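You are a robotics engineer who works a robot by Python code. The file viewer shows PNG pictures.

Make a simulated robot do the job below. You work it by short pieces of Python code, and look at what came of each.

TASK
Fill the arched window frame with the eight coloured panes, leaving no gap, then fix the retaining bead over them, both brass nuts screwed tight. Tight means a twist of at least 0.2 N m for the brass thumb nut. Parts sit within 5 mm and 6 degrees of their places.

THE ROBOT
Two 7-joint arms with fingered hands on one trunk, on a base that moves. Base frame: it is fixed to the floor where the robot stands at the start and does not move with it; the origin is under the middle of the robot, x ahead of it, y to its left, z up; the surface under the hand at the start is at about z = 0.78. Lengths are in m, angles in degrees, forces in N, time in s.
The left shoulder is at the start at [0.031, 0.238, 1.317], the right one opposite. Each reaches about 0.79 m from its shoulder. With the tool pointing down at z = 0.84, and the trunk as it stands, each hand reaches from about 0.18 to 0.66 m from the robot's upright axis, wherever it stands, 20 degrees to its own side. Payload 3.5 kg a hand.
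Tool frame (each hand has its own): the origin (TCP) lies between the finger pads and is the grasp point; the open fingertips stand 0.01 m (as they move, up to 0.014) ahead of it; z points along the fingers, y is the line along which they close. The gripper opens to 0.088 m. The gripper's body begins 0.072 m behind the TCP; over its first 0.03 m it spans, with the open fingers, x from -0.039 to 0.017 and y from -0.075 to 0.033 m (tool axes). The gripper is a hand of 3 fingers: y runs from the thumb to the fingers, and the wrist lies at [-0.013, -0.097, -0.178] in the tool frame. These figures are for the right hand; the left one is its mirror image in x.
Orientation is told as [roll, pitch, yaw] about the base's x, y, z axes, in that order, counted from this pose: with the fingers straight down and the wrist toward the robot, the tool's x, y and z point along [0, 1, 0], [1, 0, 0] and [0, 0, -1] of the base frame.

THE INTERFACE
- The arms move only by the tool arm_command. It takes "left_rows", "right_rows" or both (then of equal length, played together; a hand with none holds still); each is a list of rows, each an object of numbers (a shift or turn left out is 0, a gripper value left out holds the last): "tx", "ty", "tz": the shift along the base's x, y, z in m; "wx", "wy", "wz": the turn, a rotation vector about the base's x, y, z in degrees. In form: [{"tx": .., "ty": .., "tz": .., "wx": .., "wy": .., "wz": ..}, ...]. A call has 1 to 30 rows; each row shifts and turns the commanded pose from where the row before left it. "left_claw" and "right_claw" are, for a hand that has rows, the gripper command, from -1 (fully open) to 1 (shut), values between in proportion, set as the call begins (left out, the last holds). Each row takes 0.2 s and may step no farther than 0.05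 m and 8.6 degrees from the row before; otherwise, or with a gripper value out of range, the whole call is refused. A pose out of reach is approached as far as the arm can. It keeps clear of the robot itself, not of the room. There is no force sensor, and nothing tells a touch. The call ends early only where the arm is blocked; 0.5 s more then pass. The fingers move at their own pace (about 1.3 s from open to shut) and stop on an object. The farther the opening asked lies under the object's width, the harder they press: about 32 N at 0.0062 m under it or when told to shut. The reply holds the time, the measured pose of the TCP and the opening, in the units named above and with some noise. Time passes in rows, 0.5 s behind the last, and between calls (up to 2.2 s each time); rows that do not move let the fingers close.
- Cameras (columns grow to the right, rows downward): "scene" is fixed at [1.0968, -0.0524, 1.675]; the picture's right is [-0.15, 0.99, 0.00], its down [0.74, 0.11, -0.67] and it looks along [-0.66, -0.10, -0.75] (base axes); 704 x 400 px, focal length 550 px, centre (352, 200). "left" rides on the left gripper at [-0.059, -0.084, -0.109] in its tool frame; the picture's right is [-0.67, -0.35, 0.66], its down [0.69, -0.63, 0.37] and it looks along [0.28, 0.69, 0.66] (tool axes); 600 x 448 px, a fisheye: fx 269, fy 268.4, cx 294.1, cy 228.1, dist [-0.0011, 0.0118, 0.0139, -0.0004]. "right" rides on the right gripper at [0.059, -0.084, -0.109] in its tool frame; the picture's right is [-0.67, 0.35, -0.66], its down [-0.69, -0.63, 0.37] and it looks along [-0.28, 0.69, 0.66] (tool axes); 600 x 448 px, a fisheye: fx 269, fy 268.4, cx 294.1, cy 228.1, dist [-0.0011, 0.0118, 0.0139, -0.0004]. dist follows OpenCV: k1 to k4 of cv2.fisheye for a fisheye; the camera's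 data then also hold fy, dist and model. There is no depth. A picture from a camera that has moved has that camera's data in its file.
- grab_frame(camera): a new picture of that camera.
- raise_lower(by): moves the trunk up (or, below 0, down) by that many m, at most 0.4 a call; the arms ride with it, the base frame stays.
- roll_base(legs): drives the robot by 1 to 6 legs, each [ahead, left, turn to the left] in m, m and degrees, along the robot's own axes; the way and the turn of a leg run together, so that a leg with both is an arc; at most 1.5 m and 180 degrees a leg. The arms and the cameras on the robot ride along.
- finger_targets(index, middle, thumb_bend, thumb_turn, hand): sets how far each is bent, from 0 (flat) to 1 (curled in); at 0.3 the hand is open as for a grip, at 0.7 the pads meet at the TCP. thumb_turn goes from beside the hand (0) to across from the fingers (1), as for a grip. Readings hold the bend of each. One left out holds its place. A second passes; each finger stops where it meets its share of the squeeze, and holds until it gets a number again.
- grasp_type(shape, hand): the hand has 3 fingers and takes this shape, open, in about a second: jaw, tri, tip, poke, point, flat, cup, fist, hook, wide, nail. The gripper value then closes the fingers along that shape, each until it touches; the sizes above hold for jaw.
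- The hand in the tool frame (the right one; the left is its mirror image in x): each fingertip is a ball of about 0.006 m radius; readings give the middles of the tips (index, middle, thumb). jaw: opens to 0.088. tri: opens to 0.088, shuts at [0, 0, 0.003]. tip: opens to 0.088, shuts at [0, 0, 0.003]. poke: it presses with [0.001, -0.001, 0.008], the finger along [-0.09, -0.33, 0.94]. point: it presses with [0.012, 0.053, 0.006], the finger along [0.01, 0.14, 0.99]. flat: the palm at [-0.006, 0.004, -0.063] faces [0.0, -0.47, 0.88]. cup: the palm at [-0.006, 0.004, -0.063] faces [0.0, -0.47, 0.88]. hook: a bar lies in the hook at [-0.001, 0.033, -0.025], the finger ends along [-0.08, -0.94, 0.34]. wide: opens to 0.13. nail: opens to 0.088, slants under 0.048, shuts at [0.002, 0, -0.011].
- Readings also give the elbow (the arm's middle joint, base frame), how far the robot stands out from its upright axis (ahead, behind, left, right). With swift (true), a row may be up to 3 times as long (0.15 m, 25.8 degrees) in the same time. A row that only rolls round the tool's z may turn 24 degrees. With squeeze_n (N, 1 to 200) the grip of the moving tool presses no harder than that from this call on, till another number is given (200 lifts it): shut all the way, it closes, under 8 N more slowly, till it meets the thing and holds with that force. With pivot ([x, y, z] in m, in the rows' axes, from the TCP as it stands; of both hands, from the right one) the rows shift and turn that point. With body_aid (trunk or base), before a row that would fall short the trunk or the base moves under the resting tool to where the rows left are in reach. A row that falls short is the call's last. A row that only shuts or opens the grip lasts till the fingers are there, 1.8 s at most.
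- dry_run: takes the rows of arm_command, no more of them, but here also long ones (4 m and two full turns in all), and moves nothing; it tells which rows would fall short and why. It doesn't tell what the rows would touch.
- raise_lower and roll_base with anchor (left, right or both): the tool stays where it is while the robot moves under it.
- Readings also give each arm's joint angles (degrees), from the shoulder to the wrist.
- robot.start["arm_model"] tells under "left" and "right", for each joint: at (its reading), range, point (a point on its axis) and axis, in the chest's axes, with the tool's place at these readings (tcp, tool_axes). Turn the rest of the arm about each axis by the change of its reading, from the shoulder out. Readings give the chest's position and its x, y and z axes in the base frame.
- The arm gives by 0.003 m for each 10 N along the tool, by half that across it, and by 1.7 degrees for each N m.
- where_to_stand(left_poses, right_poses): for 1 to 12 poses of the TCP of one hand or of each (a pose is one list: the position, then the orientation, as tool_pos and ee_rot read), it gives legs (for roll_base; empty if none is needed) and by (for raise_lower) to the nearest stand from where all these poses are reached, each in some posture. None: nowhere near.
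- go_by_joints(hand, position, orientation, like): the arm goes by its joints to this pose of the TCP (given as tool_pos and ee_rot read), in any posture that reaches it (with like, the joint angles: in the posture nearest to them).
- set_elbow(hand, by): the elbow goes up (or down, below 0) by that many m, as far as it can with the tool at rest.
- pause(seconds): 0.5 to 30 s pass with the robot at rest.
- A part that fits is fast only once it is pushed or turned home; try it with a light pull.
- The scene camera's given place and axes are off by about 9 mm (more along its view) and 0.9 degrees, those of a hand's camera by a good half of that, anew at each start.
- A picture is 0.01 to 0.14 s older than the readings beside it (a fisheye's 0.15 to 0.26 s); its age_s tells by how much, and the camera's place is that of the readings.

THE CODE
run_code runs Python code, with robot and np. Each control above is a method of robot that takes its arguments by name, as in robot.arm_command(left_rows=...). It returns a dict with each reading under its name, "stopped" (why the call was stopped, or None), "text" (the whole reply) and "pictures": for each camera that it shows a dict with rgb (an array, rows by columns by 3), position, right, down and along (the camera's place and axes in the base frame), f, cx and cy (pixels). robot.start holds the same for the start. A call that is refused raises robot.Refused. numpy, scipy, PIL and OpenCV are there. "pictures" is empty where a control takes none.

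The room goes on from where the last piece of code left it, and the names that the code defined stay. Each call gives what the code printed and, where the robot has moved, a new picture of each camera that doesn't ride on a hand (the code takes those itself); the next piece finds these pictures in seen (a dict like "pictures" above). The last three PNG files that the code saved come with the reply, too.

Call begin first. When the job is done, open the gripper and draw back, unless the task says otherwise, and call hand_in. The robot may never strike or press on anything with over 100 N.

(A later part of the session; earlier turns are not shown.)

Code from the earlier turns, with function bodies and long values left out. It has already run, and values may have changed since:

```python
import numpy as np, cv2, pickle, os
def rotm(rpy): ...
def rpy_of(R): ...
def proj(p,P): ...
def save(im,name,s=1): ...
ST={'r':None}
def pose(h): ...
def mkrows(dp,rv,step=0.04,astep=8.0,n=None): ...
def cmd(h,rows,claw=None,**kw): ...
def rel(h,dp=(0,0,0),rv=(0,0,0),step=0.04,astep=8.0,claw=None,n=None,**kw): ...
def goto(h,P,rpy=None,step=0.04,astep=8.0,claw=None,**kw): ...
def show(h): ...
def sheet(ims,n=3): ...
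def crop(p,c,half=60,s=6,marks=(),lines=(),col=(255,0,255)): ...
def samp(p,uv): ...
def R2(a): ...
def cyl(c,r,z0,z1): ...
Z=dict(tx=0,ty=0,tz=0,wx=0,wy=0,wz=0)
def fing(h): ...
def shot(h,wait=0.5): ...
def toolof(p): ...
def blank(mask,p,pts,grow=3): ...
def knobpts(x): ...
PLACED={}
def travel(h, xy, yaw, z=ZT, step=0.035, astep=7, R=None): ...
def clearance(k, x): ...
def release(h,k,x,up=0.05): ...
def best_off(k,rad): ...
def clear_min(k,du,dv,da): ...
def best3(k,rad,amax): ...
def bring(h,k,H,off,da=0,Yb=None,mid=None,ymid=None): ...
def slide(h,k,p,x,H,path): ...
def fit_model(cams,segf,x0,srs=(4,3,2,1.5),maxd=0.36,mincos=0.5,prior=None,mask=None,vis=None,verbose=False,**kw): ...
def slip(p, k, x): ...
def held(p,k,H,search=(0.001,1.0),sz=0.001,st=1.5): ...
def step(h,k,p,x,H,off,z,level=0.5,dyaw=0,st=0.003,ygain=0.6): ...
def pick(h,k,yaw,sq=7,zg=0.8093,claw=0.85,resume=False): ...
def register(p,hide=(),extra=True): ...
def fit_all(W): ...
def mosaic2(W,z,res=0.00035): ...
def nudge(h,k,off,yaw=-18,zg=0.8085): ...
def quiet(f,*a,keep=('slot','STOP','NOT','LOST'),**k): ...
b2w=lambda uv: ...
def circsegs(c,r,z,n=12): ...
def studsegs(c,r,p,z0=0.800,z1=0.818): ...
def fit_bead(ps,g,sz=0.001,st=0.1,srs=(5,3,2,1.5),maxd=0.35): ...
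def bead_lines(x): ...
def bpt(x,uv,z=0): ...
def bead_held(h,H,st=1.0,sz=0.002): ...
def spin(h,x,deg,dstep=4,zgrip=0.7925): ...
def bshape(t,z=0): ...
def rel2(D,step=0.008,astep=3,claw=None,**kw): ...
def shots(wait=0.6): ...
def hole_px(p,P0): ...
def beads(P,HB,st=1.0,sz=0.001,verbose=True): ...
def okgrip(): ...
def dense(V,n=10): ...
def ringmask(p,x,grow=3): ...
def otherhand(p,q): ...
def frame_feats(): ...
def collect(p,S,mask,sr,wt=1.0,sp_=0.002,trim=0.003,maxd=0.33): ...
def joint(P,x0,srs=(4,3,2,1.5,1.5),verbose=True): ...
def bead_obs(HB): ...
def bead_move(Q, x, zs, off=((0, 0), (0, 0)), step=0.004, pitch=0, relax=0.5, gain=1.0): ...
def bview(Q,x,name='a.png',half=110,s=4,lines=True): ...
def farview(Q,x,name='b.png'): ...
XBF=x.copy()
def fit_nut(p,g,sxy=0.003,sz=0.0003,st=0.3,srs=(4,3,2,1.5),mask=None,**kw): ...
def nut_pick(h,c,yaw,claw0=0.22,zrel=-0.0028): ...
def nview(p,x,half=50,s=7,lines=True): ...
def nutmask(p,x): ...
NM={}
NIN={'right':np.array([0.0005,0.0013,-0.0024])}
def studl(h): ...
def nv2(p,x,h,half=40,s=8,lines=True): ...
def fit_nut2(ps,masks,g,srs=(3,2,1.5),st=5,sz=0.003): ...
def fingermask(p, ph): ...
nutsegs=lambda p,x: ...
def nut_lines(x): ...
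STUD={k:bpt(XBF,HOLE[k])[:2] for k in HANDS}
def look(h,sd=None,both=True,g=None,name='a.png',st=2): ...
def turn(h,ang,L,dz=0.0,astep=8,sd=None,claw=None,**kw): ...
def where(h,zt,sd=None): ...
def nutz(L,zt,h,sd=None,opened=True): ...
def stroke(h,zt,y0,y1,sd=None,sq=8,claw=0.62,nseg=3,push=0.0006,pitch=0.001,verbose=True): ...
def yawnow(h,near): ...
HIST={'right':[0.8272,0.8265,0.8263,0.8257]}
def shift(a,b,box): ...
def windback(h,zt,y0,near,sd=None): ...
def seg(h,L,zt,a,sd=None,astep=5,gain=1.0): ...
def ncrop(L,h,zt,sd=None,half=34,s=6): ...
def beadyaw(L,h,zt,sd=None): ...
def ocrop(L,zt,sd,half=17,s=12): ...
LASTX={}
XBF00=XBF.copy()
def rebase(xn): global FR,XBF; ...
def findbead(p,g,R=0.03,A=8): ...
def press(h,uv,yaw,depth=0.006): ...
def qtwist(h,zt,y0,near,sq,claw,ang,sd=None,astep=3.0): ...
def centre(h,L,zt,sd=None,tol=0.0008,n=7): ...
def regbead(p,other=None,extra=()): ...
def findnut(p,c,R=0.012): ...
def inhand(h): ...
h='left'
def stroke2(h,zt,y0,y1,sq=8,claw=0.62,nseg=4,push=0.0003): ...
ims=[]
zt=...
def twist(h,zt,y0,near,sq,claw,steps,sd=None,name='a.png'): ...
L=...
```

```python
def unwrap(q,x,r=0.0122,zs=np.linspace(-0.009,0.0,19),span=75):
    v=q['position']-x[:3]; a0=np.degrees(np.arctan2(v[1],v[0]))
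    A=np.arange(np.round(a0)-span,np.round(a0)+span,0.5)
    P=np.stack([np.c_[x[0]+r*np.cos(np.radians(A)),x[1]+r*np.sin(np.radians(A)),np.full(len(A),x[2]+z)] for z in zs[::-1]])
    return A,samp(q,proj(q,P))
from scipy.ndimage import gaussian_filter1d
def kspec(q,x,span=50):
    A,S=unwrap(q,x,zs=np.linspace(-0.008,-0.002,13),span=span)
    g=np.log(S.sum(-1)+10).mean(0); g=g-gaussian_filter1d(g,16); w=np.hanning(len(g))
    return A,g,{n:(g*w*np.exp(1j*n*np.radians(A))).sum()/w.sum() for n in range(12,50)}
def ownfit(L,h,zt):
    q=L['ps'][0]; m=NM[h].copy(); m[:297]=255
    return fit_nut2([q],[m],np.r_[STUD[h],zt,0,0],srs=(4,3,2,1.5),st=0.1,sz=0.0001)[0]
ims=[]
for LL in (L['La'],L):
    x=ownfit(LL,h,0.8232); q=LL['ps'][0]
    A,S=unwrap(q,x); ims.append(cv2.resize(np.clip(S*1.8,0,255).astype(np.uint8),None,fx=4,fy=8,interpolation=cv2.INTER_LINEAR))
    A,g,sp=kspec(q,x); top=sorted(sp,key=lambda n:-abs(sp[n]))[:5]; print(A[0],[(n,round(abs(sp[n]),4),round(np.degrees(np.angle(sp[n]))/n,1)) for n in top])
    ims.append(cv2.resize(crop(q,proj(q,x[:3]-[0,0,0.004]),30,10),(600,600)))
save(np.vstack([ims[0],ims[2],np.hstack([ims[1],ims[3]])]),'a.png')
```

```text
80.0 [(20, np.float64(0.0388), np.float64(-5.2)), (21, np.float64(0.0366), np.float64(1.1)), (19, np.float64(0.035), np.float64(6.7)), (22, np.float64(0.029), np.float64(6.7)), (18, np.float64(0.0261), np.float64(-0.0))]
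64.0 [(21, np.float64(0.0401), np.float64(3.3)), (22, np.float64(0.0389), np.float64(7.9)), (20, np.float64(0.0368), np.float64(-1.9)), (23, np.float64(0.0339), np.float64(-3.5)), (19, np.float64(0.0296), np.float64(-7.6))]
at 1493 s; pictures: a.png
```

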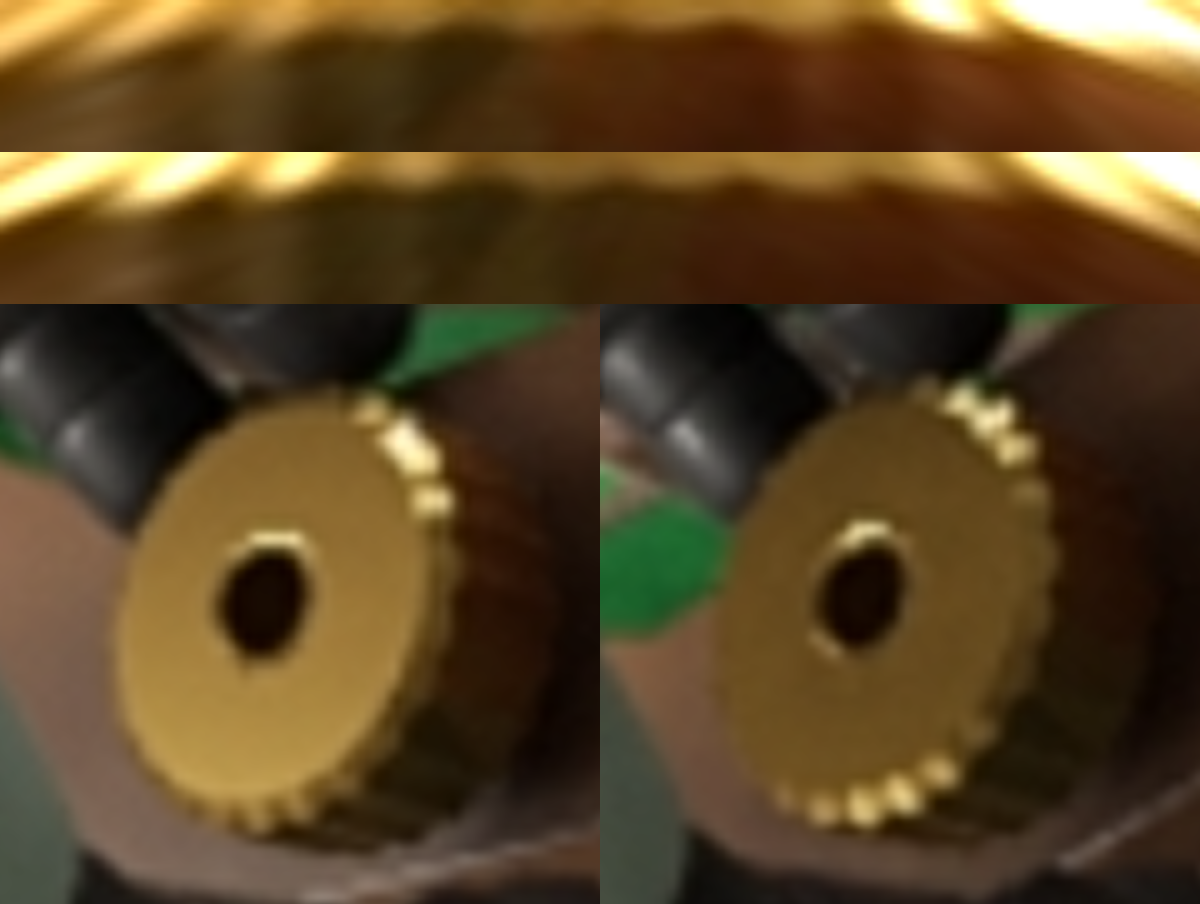

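```python
def phase(L,h,zt,N=20,verbose=False):
    q=L['ps'][0]; x=ownfit(L,h,zt)
    zs=np.linspace(-0.0035,0.0005,17); A,S=unwrap(q,x,zs=zs,span=54)
    G=np.log(S.sum(-1)+10); out=[]
    g=G.mean(0); g=g-gaussian_filter1d(g,18); w=np.hanning(len(g)); c=(g*w*np.exp(1j*N*np.radians(A))).sum()/w.sum()
    if verbose: print([(n,round(float(abs((g*w*np.exp(1j*n*np.radians(A))).sum()/w.sum())),3)) for n in range(16,27)])
    return round(float(np.degrees(np.angle(c))/N),2),round(float(abs(c)),3)
print(phase(L['La'],h,0.8232,verbose=True),phase(L,h,0.8232,verbose=True))
# same nut state, other hand yaws
for y in (-92,-85,-70):
    LL=windback(h,0.8233,y,-90); print(y,phase(LL,h,0.8232),[phase(LL,h,0.8232,N=n) for n in (21,22)])
print([phase(L,h,0.8232,N=n) for n in (20,21,22)])
```

```text
[(16, 0.023), (17, 0.01), (18, 0.012), (19, 0.032), (20, 0.051), (21, 0.062), (22, 0.063), (23, 0.054), (24, 0.039), (25, 0.021), (26, 0.007)]
[(16, 0.018), (17, 0.013), (18, 0.017), (19, 0.033), (20, 0.051), (21, 0.064), (22, 0.069), (23, 0.064), (24, 0.052), (25, 0.036), (26, 0.021)]
(-4.8, 0.051) (-0.59, 0.051)
  centre ([0.3, -0.3, 0.2], [1.5, 1.9, -0.4])
-92 (-2.96, 0.044) [(2.95, 0.052), (-8.04, 0.052)]
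  centre ([-0.7, -0.0, -0.2], [0.8, 1.4, -0.6])
-85 (-3.27, 0.045) [(3.13, 0.055), (-7.44, 0.057)]
  centre [([-0.1, -0.8, 0.0], [0.6, 0.9, 0.6]), ([-1.1, -0.7, 0.1], [1.3, 1.4, 0.2]), ([0.9, 0.9, -0.9], [1.2, 1.4, -0.4]), ([0.3, 0.1, 0.3], [1.1, 0.9, -0.3])]
-70 (-7.33, 0.062) [(0.16, 0.067), (6.96, 0.063)]
[(-0.59, 0.051), (4.55, 0.064), (-7.09, 0.069)]
at 1503 s; pictures: scene
```

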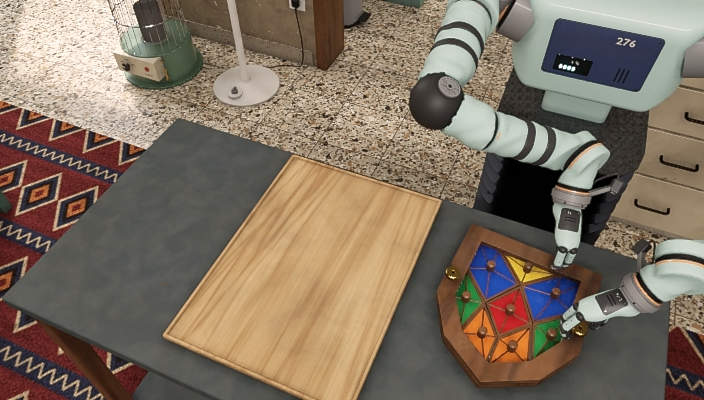

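```python
def lagrun(h,zt,y0,near,steps,sq=None,claw=None):
    L=windback(h,zt,y0,near); ph=phase(L,h,zt-0.0001,N=23); by=beadyaw(L,h,zt)
    W=lambda L,by:rpy_of(L['tR'])[2]+by
    ya=W(L,by); yra=rpy_of(pose(h)[1])[2]; piv=[float(v) for v in np.r_[(L['tR']@NIN[h])[:2],0]]
    if sq: cmd(h,[Z,Z],claw,squeeze_n=sq)
    tot=0; out=[]; ok=True
    for a in steps:
        pv=[float(v) for v in np.r_[(rotm([0,0,y0+tot])@NIN[h])[:2],0]]
        cmd(h,mkrows([0,0,0],[0,0,a],n=int(np.ceil(abs(a)/3))),pivot=pv); tot+=a
        L=where(h,zt); by=beadyaw(L,h,zt); tips=np.array(ST['r'][h+'_fingertips'])*1000
        out.append((tot,round(float(W(L,by)-tot),2),round(float(rpy_of(pose(h)[1])[2]-tot),2),round(float(by),2),np.round(tips[2,:2],1).tolist(),ST['r'][h+'_gripper_width']))
        if sq and (tips[2,1]>-10 or min(tips[0,1],tips[1,1])<9): print('FINGER OFF THE NUT - not opening',tips); ok=False; break
        if sq and tips[2,0]>2.5: print('thumb popped'); break
    print('start yaw %.2f read %.2f phase'%(ya,yra),ph)
    for o in out: print('  ',o)
    if sq and ok:
        yg=W(L,by); cmd(h,[Z],0.22); L=where(h,zt); by=beadyaw(L,h,zt); print('   released',round(float(W(L,by)-tot),2),round(float(rpy_of(pose(h)[1])[2]-tot),2),'spring %.2f'%(W(L,by)-yg))
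    return L if ok else None
steps=[-9,-5,-3,-3,-3,-3,-3]
L=lagrun(h,0.8233,-85,-70,steps,21,0.69)
if L: L=lagrun(h,0.8233,-85,-110,steps)
```

```text
centre ([-0.1, -0.2, -0.0], [0.2, 1.2, 0.3])
start yaw -85.19 read -84.70 phase (-1.62, 0.053)
   (-9, -85.06, -84.8, -0.39, [-1.9, -13.2], 0.0202)
   (-14, -84.46, -84.1, -0.33, [-2.1, -12.0], 0.0205)
   (-17, -84.7, -84.6, -0.31, [-2.1, -12.0], 0.0207)
   (-20, -84.44, -84.2, -0.27, [-0.9, -14.3], 0.0202)
   (-23, -84.54, -84.4, -0.27, [-0.9, -14.3], 0.0208)
   (-26, -84.39, -84.2, -0.27, [0.1, -14.5], 0.0208)
   (-29, -84.44, -84.3, -0.28, [0.1, -14.5], 0.0208)
   released -84.85 -84.6 spring -0.41
  centre ([-0.8, -0.1, 0.2], [0.8, 1.5, -0.2])
start yaw -85.76 read -85.40 phase (1.58, 0.056)
   (-9, -85.3, -85.0, -0.29, [-0.3, -24.0], 0.0345)
   (-14, -85.42, -85.2, -0.33, [-0.3, -24.0], 0.0345)
   (-17, -85.52, -85.3, -0.29, [-0.3, -24.0], 0.0345)
   (-20, -85.25, -85.0, -0.3, [-0.3, -24.0], 0.0345)
   (-23, -85.17, -84.9, -0.28, [-0.3, -24.0], 0.0345)
   (-26, -85.18, -85.0, -0.29, [-0.3, -24.0], 0.0345)
   (-29, -85.39, -85.2, -0.22, [-0.3, -24.0], 0.0345)
at 1531 s; pictures: scene
```

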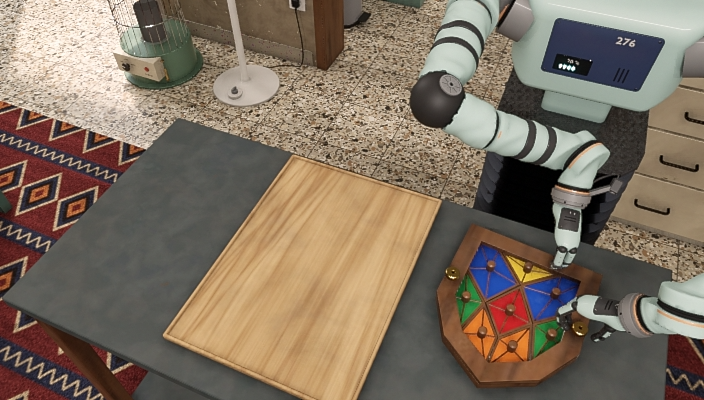

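```python
def phase2(L,h,zt,N=24,gripped=False):
    q=L['ps'][0]; m=NM[h].copy()
    if not gripped: m[:297]=255
    x=fit_nut2([q],[m],np.r_[STUD[h],zt,0,0],srs=(4,3,2,1.5),st=0.1,sz=0.0001)[0]
    A,S=unwrap(q,x,zs=np.linspace(-0.0035,0.0005,17),span=75); a0=A.mean(); s=1 if h=='left' else -1
    g=np.log(S.sum(-1)+10).mean(0); g=g-gaussian_filter1d(g,14)
    u=(A-a0)*s; w=np.where(np.abs(u-18)<38,np.cos((u-18)/38*np.pi/2)**2,0)
    c=(g*w*np.exp(1j*N*np.radians(A))).sum()/w.sum()
    L['strip']=cv2.resize(np.clip(S*1.8,0,255).astype(np.uint8),None,fx=3,fy=4); L['A0']=A[0]
    return round(float(np.degrees(np.angle(c))/N),1),round(float(abs(c)),3)
def lagrun(h,zt,y0,near,steps,sq=None,claw=None):
    L=windback(h,zt,y0,near); ph=phase2(L,h,zt-0.0001); by=beadyaw(L,h,zt); Ls=[L]
    W=lambda L,by:rpy_of(L['tR'])[2]+by
    ya=W(L,by); yra=rpy_of(pose(h)[1])[2]
    if sq: cmd(h,[Z,Z],claw,squeeze_n=sq)
    tot=0; out=[]; ok=True
    for a in steps:
        pv=[float(v) for v in np.r_[(rotm([0,0,y0+tot])@NIN[h])[:2],0]]
        cmd(h,mkrows([0,0,0],[0,0,a],n=int(np.ceil(abs(a)/3))),pivot=pv); tot+=a
        L=where(h,zt); by=beadyaw(L,h,zt); tips=np.array(ST['r'][h+'_fingertips'])*1000; Ls.append(L)
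        out.append((tot,'yaw',round(float(W(L,by)-tot),2),'bead',round(float(by),2),'thumb',np.round(tips[2,:2],1).tolist(),ST['r'][h+'_gripper_width'],'phase',phase2(L,h,zt-0.0001,gripped=True)))
        if sq and (tips[2,1]>-10 or min(tips[0,1],tips[1,1])<9): print('FINGER OFF THE NUT - not opening',tips); ok=False; break
        if sq and tips[2,0]>2.5: print('thumb popped'); break
    print('start yaw %.2f read %.2f phase'%(ya,yra),ph)
    for o in out: print('  ',*o)
    if sq and ok:
        yg=W(L,by); cmd(h,[Z],0.22); L=where(h,zt); by=beadyaw(L,h,zt); Ls.append(L); print('   released',round(float(W(L,by)-tot),2),'spring %.2f'%(W(L,by)-yg),'phase',phase2(L,h,zt-0.0001))
    rows=[]
    for LL in Ls:
        o=int(round((LL['A0']-min(l['A0'] for l in Ls))*6)); im=np.zeros((68,1200,3),np.uint8); n=min(900,1200-o); im[:,o:o+n]=LL['strip'][:,:n]; rows.append(im)
    save(np.vstack(rows),'a.png')
    return L if ok else None
L=lagrun(h,0.8233,-85,-110,[-4]*7,22,0.70)
```

```text
centre ([-0.8, -0.2, -0.1], [1.9, 0.6, 0.0])
start yaw -85.20 read -85.00 phase (-4.5, 0.045)
   -4 yaw -85.18 bead -0.27 thumb [0.0, -12.8] 0.0171 phase (-5.6, 0.057)
   -8 yaw -84.97 bead -0.33 thumb [-1.4, -15.0] 0.0172 phase (-5.4, 0.047)
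   -12 yaw -84.76 bead -0.26 thumb [-2.0, -14.5] 0.0182 phase (-6.0, 0.046)
   -16 yaw -84.69 bead -0.27 thumb [-1.6, -13.4] 0.0182 phase (-5.9, 0.035)
   -20 yaw -84.59 bead -0.27 thumb [0.5, -12.9] 0.0182 phase (4.9, 0.042)
   -24 yaw -84.43 bead -0.25 thumb [1.8, -14.3] 0.0182 phase (1.1, 0.04)
   -28 yaw -84.45 bead -0.26 thumb [1.6, -14.4] 0.0185 phase (-5.6, 0.04)
   released -85.16 spring -0.71 phase (-7.3, 0.038)
at 1546 s; pictures: scene, a.png
```

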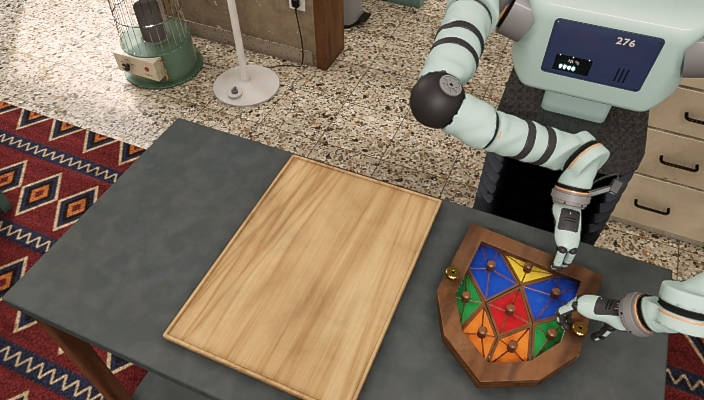

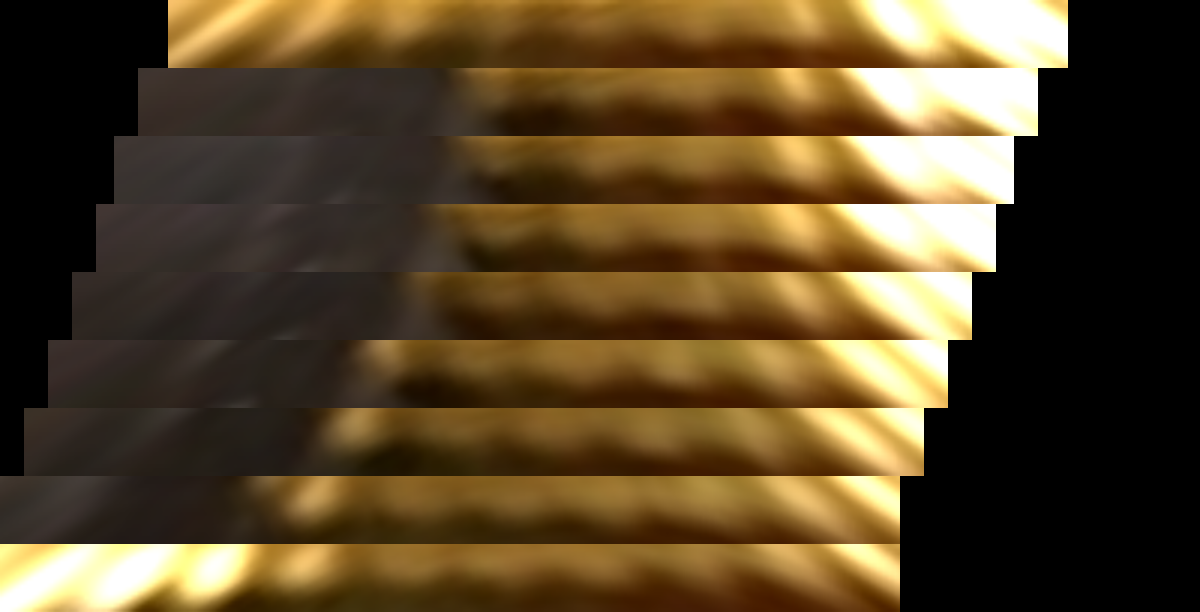

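```python
xa=0.5*(LASTX['left']+LASTX['right']); print(xa-XBF); rebase(xa); LASTX.clear()
rel('left',[0,0,0.05],step=0.008); rel('right',[0,0,0.01],step=0.003); rel('right',[0,0,0.055],step=0.015)
h='right'; cmd(h,[Z],0.22)
print(travel(h,STUD[h],85,z=0.865)); show(h)
goto(h,[*STUD[h],0.838],[0,0,85],step=0.008)
cmd('left',[Z,Z],0.95,squeeze_n=10)
PP=bpt(XBF,(-0.0106,-0.045)); print(travel('left',PP[:2],-20,z=0.87))
press('left',(-0.0106,-0.045),-20)
zt=0.8232; L=where(h,zt); x=nutz(L,zt,h); print(ownfit(L,h,zt)[:2]-STUD[h], L['xb']-XBF); show(h)
save(L['im'],'a.png')
```

```text
[-0.0002 -0.0011  0.     -0.2267  0.0058 -0.0599]
True
right [0.5104, 0.0491, 0.8643] [0.3, -0.3, 85.3] w 0.0353 q [83.6, 58.6, -82.8, 89.5, 142.2, -63.0, -50.0] elb [0.2707, -0.1831, 1.1173] t 1554.7
True
press: corr [-2.1  0.8 -7.6] 0.1019787191683699 492
  went -2.0 [[-7.4, 6.5, 3.4], [6.5, 6.4, 2.7], [0.5, -7.1, 1.7]]
  nut-stud [-0.65  1.13] top 0.8240 tilt [-0.1  1. ] e 0.35 [42, 49] in tool [ 0.2   1.73 16.33] bead(other cam) dyaw 0.33 [-1.  -0.3  0.5]
[-0.0005  0.0015] [-0.0014  0.0004 -0.0015  0.3071 -0.0632  0.2344]
right [0.5087, 0.046, 0.8388] [0.0, 0.2, 84.6] w 0.0353 q [80.8, 57.6, -82.9, 88.4, 139.4, -60.7, -51.5] elb [0.2724, -0.1811, 1.1052] t 1566.7
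at 1567 s; pictures: scene, a.png
```

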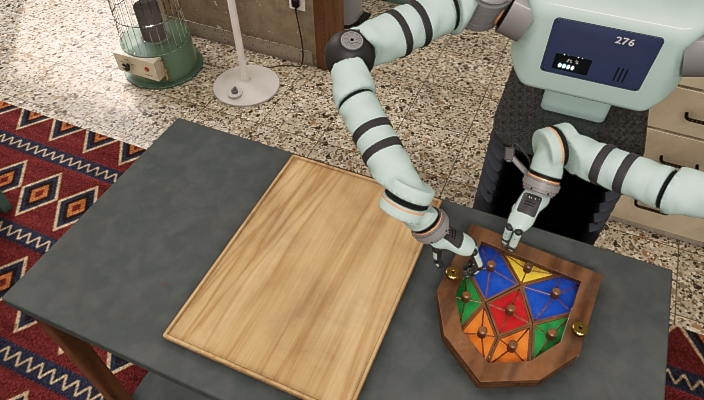

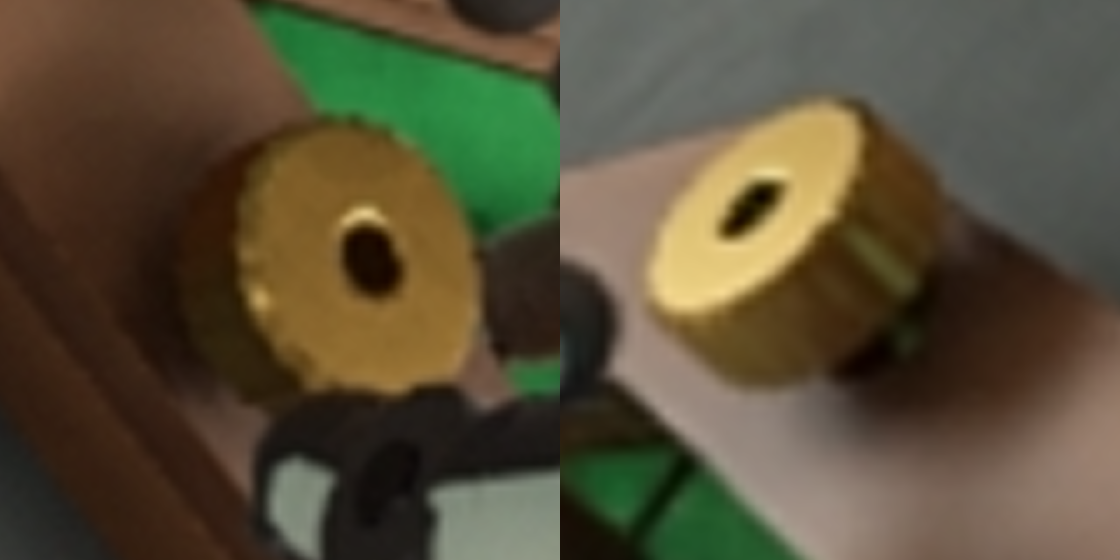

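```python
STUD[h]=STUD[h]+[-0.0003,0.0013]
xa=LASTX['left'].copy(); rebase(xa); LASTX.clear()
def freez(L):
    p=L['p']; m=blank(p['mask'],p,otherhand(p,L['po']),2); m=blank(m,p,np.vstack(cyl(STUD[p['hand']],0.013,0.806,0.823)),2)
    for kk,xx in PLACED.items(): m=blank(m,p,knobpts(xx),1)
    q=dict(p); q['mask']=m; g=L['xb'].copy(); g[4:]=XBF[4:]
    for sz in (0.001,0.01):
        x,e,n=fit_bead([q],g,sz=sz,st=0.1,srs=(3,2,1.5,1.5)); print('  free z',sz,np.round((x-XBF)[:3]*1000,1),np.round((x-XBF)[3:],2),round(e,3),n)
L=where(h,zt); d=np.r_[STUD[h],zt]-L['tR']@NIN[h]-L['tp']; print(d); rel(h,d+[0,0,0.003],step=0.004)
L=where(h,zt); L=centre(h,L,zt); nutz(L,zt,h); freez(L); show(h)
tips=[L['tp']+L['tR']@np.array(t) for t in ST['r'][h+'_fingertips']]
qo=L['qo']; tt=np.linspace(0,2*np.pi,30)
def ball(q,c,r=0.006):
    v=c-q['position']; v/=np.linalg.norm(v); a=np.cross(v,[0,0,1]); a/=np.linalg.norm(a); b=np.cross(v,a); return c+r*(np.outer(np.cos(tt),a)+np.outer(np.sin(tt),b))
save(crop(qo,proj(qo,np.r_[STUD[h],0.818]),45,10,lines=[ball(qo,c) for c in tips],col=(0,255,255)),'a.png')
```

```text
[-0.002   0.003  -0.0159]
  centre ([-0.1, 0.6, -0.0], [-0.0, 0.5, -1.5])
  nut-stud [ 0.21 -0.29] top 0.8238 tilt [-0.2  0.6] e 0.26 [42, 50] in tool [-2.42 -0.2  -1.89] bead(other cam) dyaw -0.08 [-0.2 -0.2  0.4]
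  free z 0.001 [ 0.4 -0.4  1.3] [-0.12 -0.09 -0.03] 0.114 325
  free z 0.01 [ 0.4 -0.4  1.3] [-0.12 -0.09 -0.03] 0.115 325
right [0.5075, 0.0478, 0.8228] [0.0, 0.2, 84.6] w 0.0353 q [79.2, 56.5, -82.9, 87.7, 138.0, -59.5, -52.5] elb [0.2705, -0.1779, 1.0951] t 1570.8
at 1571 s; pictures: scene, a.png
```

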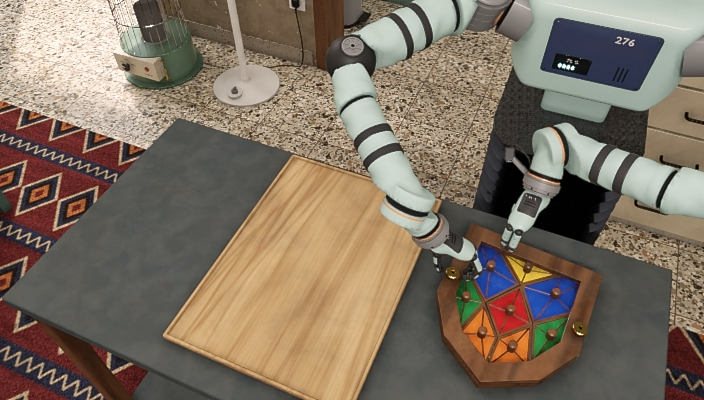

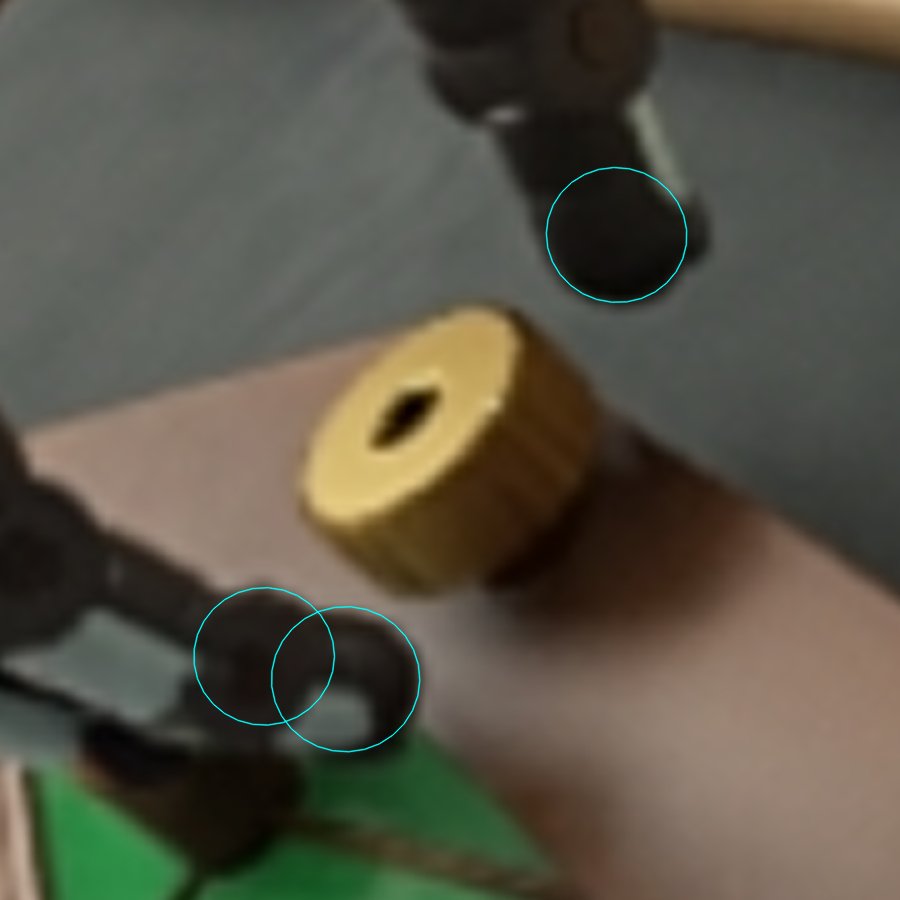

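```python
NIN['right']=np.array([0.0002,0.0010,-0.0027])
L=lagrun(h,0.8233,85,85,[-4]*6,22,0.69)
```

```text
centre ([0.6, 0.2, 0.0], [-0.0, -0.5, -0.8])
thumb popped
start yaw 85.21 read 85.20 phase (-2.4, 0.013)
   -4 yaw 85.1 bead -0.14 thumb [-1.6, -14.5] 0.0191 phase (-2.2, 0.01)
   -8 yaw 85.29 bead -0.12 thumb [-1.4, -14.5] 0.0185 phase (-2.0, 0.015)
   -12 yaw 85.48 bead -0.0 thumb [4.3, -12.5] 0.0186 phase (6.4, 0.035)
   released 85.04 spring -0.44 phase (-3.1, 0.01)
at 1580 s; pictures: scene, a.png
```

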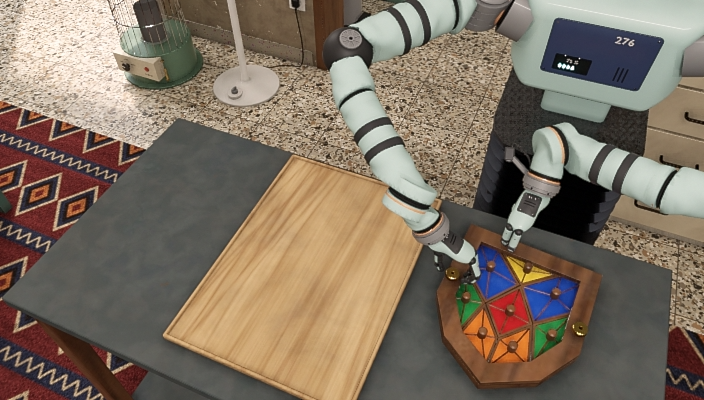

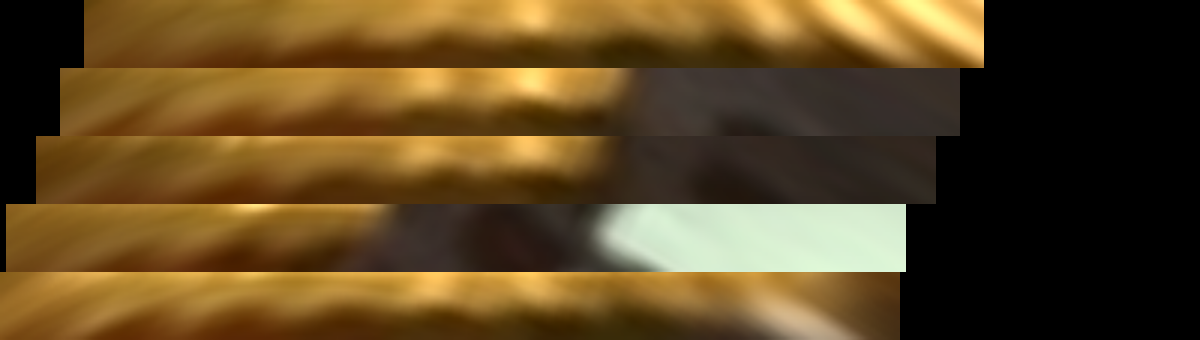

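```python
NIN['right']=np.array([0.0009,0.0010,-0.0027])
L=lagrun(h,0.8233,96,75,[-6,-4,-3,-3,-3],23,0.69)
```

```text
centre [([0.4, -0.4, -3.7], [-1.5, 0.8, 1.4]), ([0.0, 1.2, 2.8], [-1.2, 0.8, -1.1]), ([-0.7, 1.0, 0.9], [-1.3, 0.6, -0.7]), ([0.4, -1.0, 0.2], [-2.7, 0.1, -0.7]), ([0.2, -0.6, -2.8], [-2.7, -0.1, 2.1]), ([0.2, -1.0, 1.7], [-1.4, 0.0, -0.8]), ([0.1, 0.9, -0.3], [-1.9, -1.2, -1.4]), ([-0.1, 0.5, 0.1], [-1.1, 0.1, -1.7])]
start yaw 96.11 read 96.00 phase (0.4, 0.002)
   -6 yaw 96.21 bead 0.28 thumb [-0.6, -13.4] 0.0182 phase (4.6, 0.004)
   -10 yaw 96.29 bead 0.29 thumb [-1.4, -14.0] 0.0177 phase (-2.2, 0.008)
   -13 yaw 96.37 bead 0.31 thumb [-1.4, -13.9] 0.0175 phase (-4.2, 0.008)
   -16 yaw 96.45 bead 0.26 thumb [-1.7, -14.0] 0.018 phase (-3.9, 0.012)
   -19 yaw 96.47 bead 0.34 thumb [-2.4, -15.2] 0.0184 phase (-3.8, 0.01)
   released 95.85 spring -0.62 phase (-0.6, 0.014)
at 1601 s; pictures: scene, a.png
```

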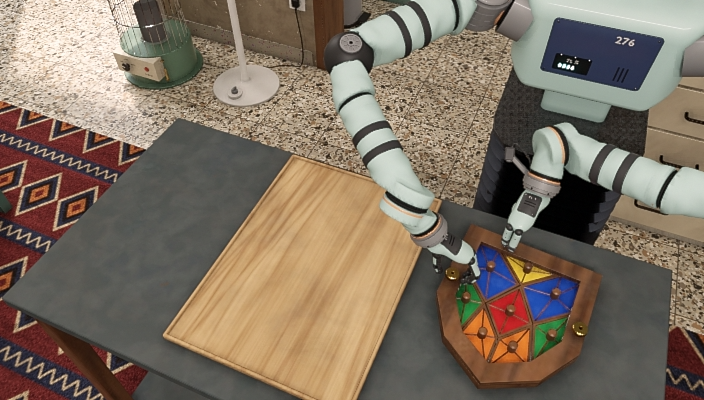

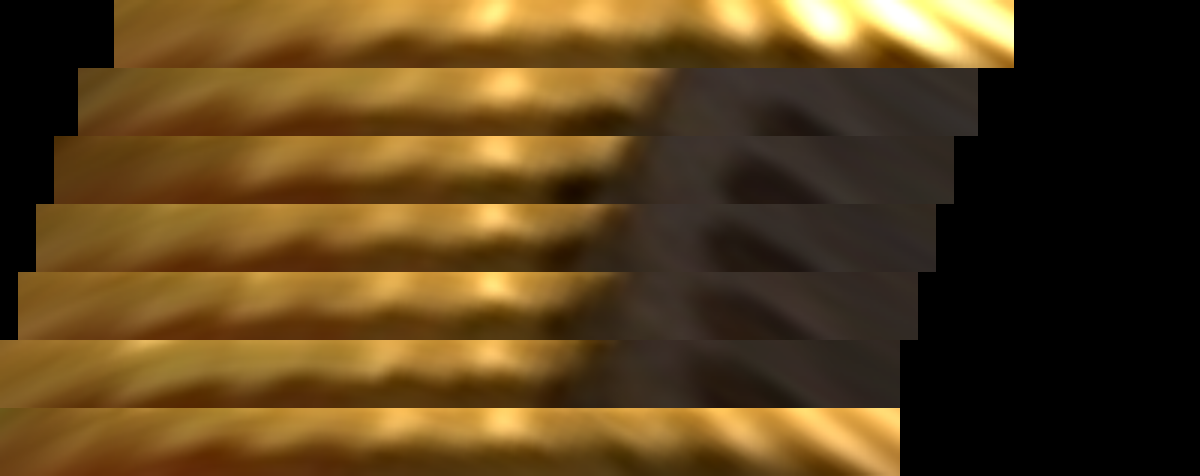

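```python
rel('right',[0,0,0.05],step=0.008); rel('left',[0,0,0.01],step=0.003); rel('left',[0,0,0.075],step=0.02)
print(travel('left',[0.44,0.21],-15,z=0.90))
pl=shot('left'); pr=shot('right',0); ql,xl,e,n=regbead(pl,pr); print(xl,e,n); rebase(xl); LASTX.clear()
cmd('right',[Z,Z],0.95,squeeze_n=10)
CP=np.array([0.213,-0.0942]); nrm=np.array([-0.515,0.857]); yawp=XBF[3]+31
tcp0=bpt(XBF,CP-nrm*0.024)[:2]-R2(yawp)@np.array([0.007,0])
print(travel('right',tcp0,yawp,z=0.86)); goto('right',[*tcp0,0.82],[0,0,yawp],step=0.012)
p=shot('right'); q,xb,e,n=regbead(p); tp,tR=toolof(q); print(xb-XBF,e,n,np.round((np.r_[tcp0,0.82]-tp)*1000,1)); show('right')
save(p['rgb'],'a.png',2)
```

```text
True
[  0.4437   0.1941   0.8068 -19.6239   0.118    0.0453] 0.06513849903316522 415
True
[ 0.0012  0.0017  0.0009  0.1055  0.0525 -0.0607] 0.19970864829158336 334 [2.2 1.9 0.9]
right [0.6096, 0.0089, 0.8195] [0.0, -0.1, 11.4] w 0.0023 q [97.5, 50.9, -110.9, 86.9, 70.0, -28.7, 63.9] elb [0.3098, -0.1432, 1.1561] t 1613.8
at 1614 s; pictures: scene, a.png
```

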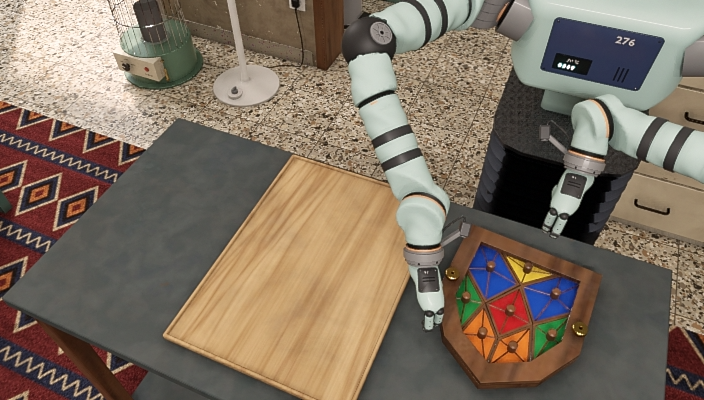

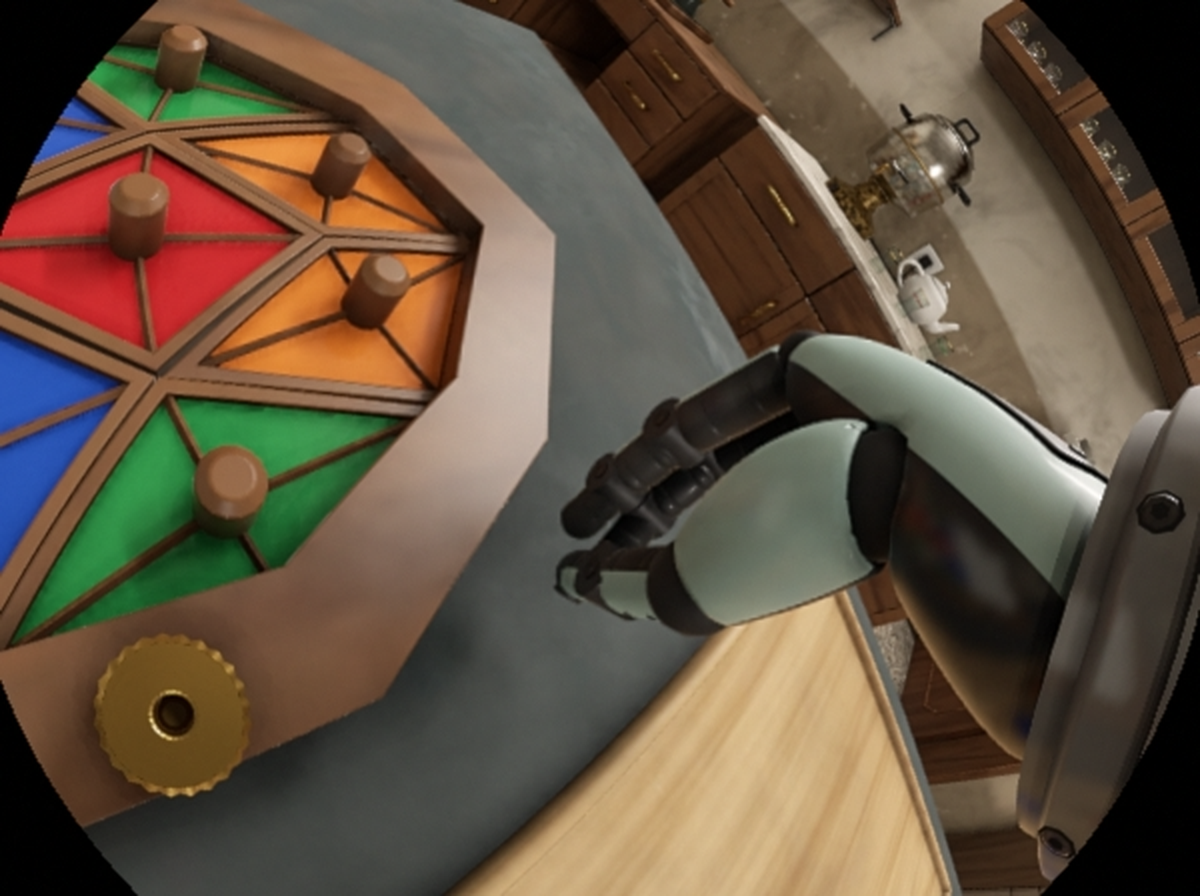

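```python
rel('right',np.r_[tcp0-tp[:2],0.798-tp[2]],step=0.004)
nw=R2(XBF[3])@nrm
rel('right',np.r_[nw*0.008,0],step=0.002)
def track():
    pl=shot('left'); pr=shot('right',0); ql,xl,e,n=regbead(pl,pr); rebase(xl)
    dv=[np.round((bpt(XBF00,uv)-bpt(XBF,uv))[:2]*1000,1) for uv in ((0,0),(0.125,0),CP)]
    print('to go: origin',dv[0],'centre',dv[1],'contact',dv[2],'yaw %.2f'%(XBF00[3]-XBF[3]),'e %.2f'%e,n); return pl,pr
track()
for i in range(9):
    d=(bpt(XBF00,CP)-bpt(XBF,CP))[:2]; Ld=np.linalg.norm(d)
    if d@nw<0.0012: break
    rel('right',np.r_[d/Ld*min(Ld,0.0035),0],step=0.0012); pl,pr=track()
show('right'); fing('right'); save(pl['rgb'],'a.png',2)
```

```text
to go: origin [-4.5  8.3] centre [-2.  16.1] contact [ 5.7 19.7] yaw 3.77 e 0.08 413
to go: origin [-4.5  8.3] centre [-2.  16.2] contact [ 5.7 19.8] yaw 3.77 e 0.07 411
to go: origin [-4.9  8.3] centre [-2.4 16.2] contact [ 5.4 19.8] yaw 3.80 e 0.07 414
to go: origin [-4.5  6.9] centre [-2.4 13.7] contact [ 4.2 16.9] yaw 3.26 e 0.06 423
to go: origin [-4.   5.6] centre [-2.3 11.1] contact [ 3.  13.7] yaw 2.64 e 0.06 420
to go: origin [-3.4  4. ] centre [-2.1  8.5] contact [ 2.3 10.6] yaw 2.16 e 0.07 422
to go: origin [-2.9  2.5] centre [-1.9  5.8] contact [1.2 7.3] yaw 1.56 e 0.06 430
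to go: origin [-1.3 -0.1] centre [-0.7  2. ] contact [1.3 3. ] yaw 0.99 e 0.06 425
to go: origin [-1.  -0.9] centre [-0.6  0.5] contact [0.7 1.2] yaw 0.68 e 0.07 432
right [0.6177, 0.0409, 0.799] [0.1, 0.2, 10.8] w 0.0023 q [95.5, 44.7, -109.8, 83.5, 66.2, -31.1, 70.6] elb [0.3288, -0.1218, 1.1379] t 1628.7
right w 0.0023 [[0.0074, 0.0062, 0.0028], [-0.0067, 0.0068, 0.0034], [-0.0002, -0.0074, 0.0024]] [0.7, 0.69, 0.69, 1.0]
at 1629 s; pictures: scene, a.png
```

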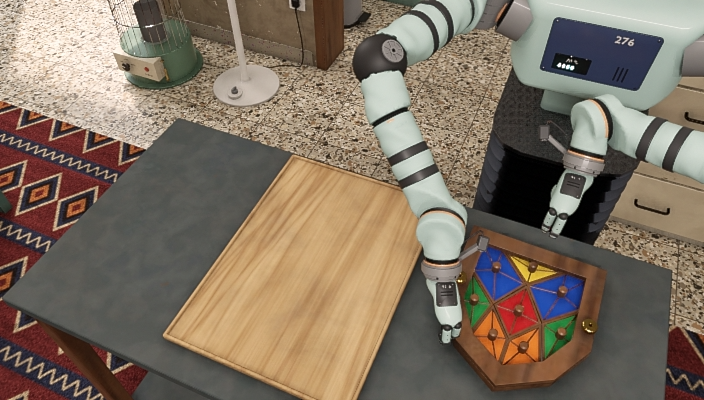

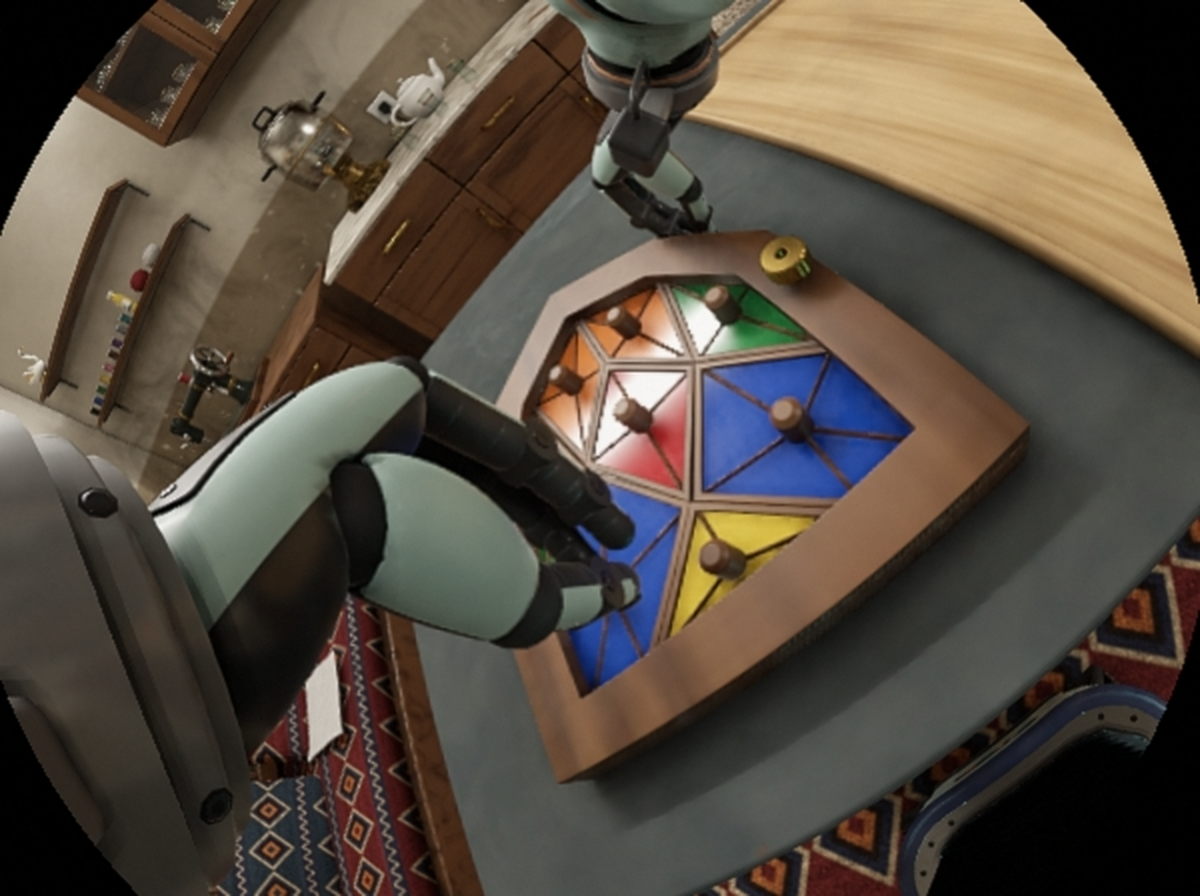

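```python
rel('right',np.r_[-nw*0.012,0],step=0.004); rel('right',[0,0,0.09],step=0.02)
cmd('right',[Z],0.22); cmd('left',[Z],0.22)
print(travel('left',[0.50,0.45],-30,z=0.93))
print(travel('right',[0.60,0.04],10,z=0.91)); pr=shot('right'); pl=shot('left',0)
qr,xr,e,n=regbead(pr,pl); print(xr-XBF,e,n)
save(pr['rgb'],'a.png',2)
print(travel('right',[0.50,-0.08],10,z=0.93))
print(travel('left',[0.645,0.265],-45,z=0.91)); pl=shot('left'); pr2=shot('right',0)
ql,xl,e,n=regbead(pl,pr2); print(xl-XBF,e,n)
save(pl['rgb'],'b.png',2)
```

```text
NOT IN REACH left hand would fall short: row 6 (row 6: joint 4, 6 at its end (1 is at the shoulder); short by 0.011 m and 1.0 degrees; another posture of the arm reaches the last pose; with body_aid the robot looks for a place from which the rows are in reach)
left fingertips at the last pose, as now bent (base frame): [[0.516, 0.432, 0.926], [0.523, 0.444, 0.926], [0.478, 0.462, 0.926]]
False
True
[ 0.0006  0.0004  0.0015  0.2498  0.144  -0.1486] 0.10566169938773842 429
True
True
[-0.0002  0.0002 -0.0002  0.0252 -0.0056 -0.0465] 0.08180028828663735 479
at 1638 s; pictures: scene, a.png, b.png
```

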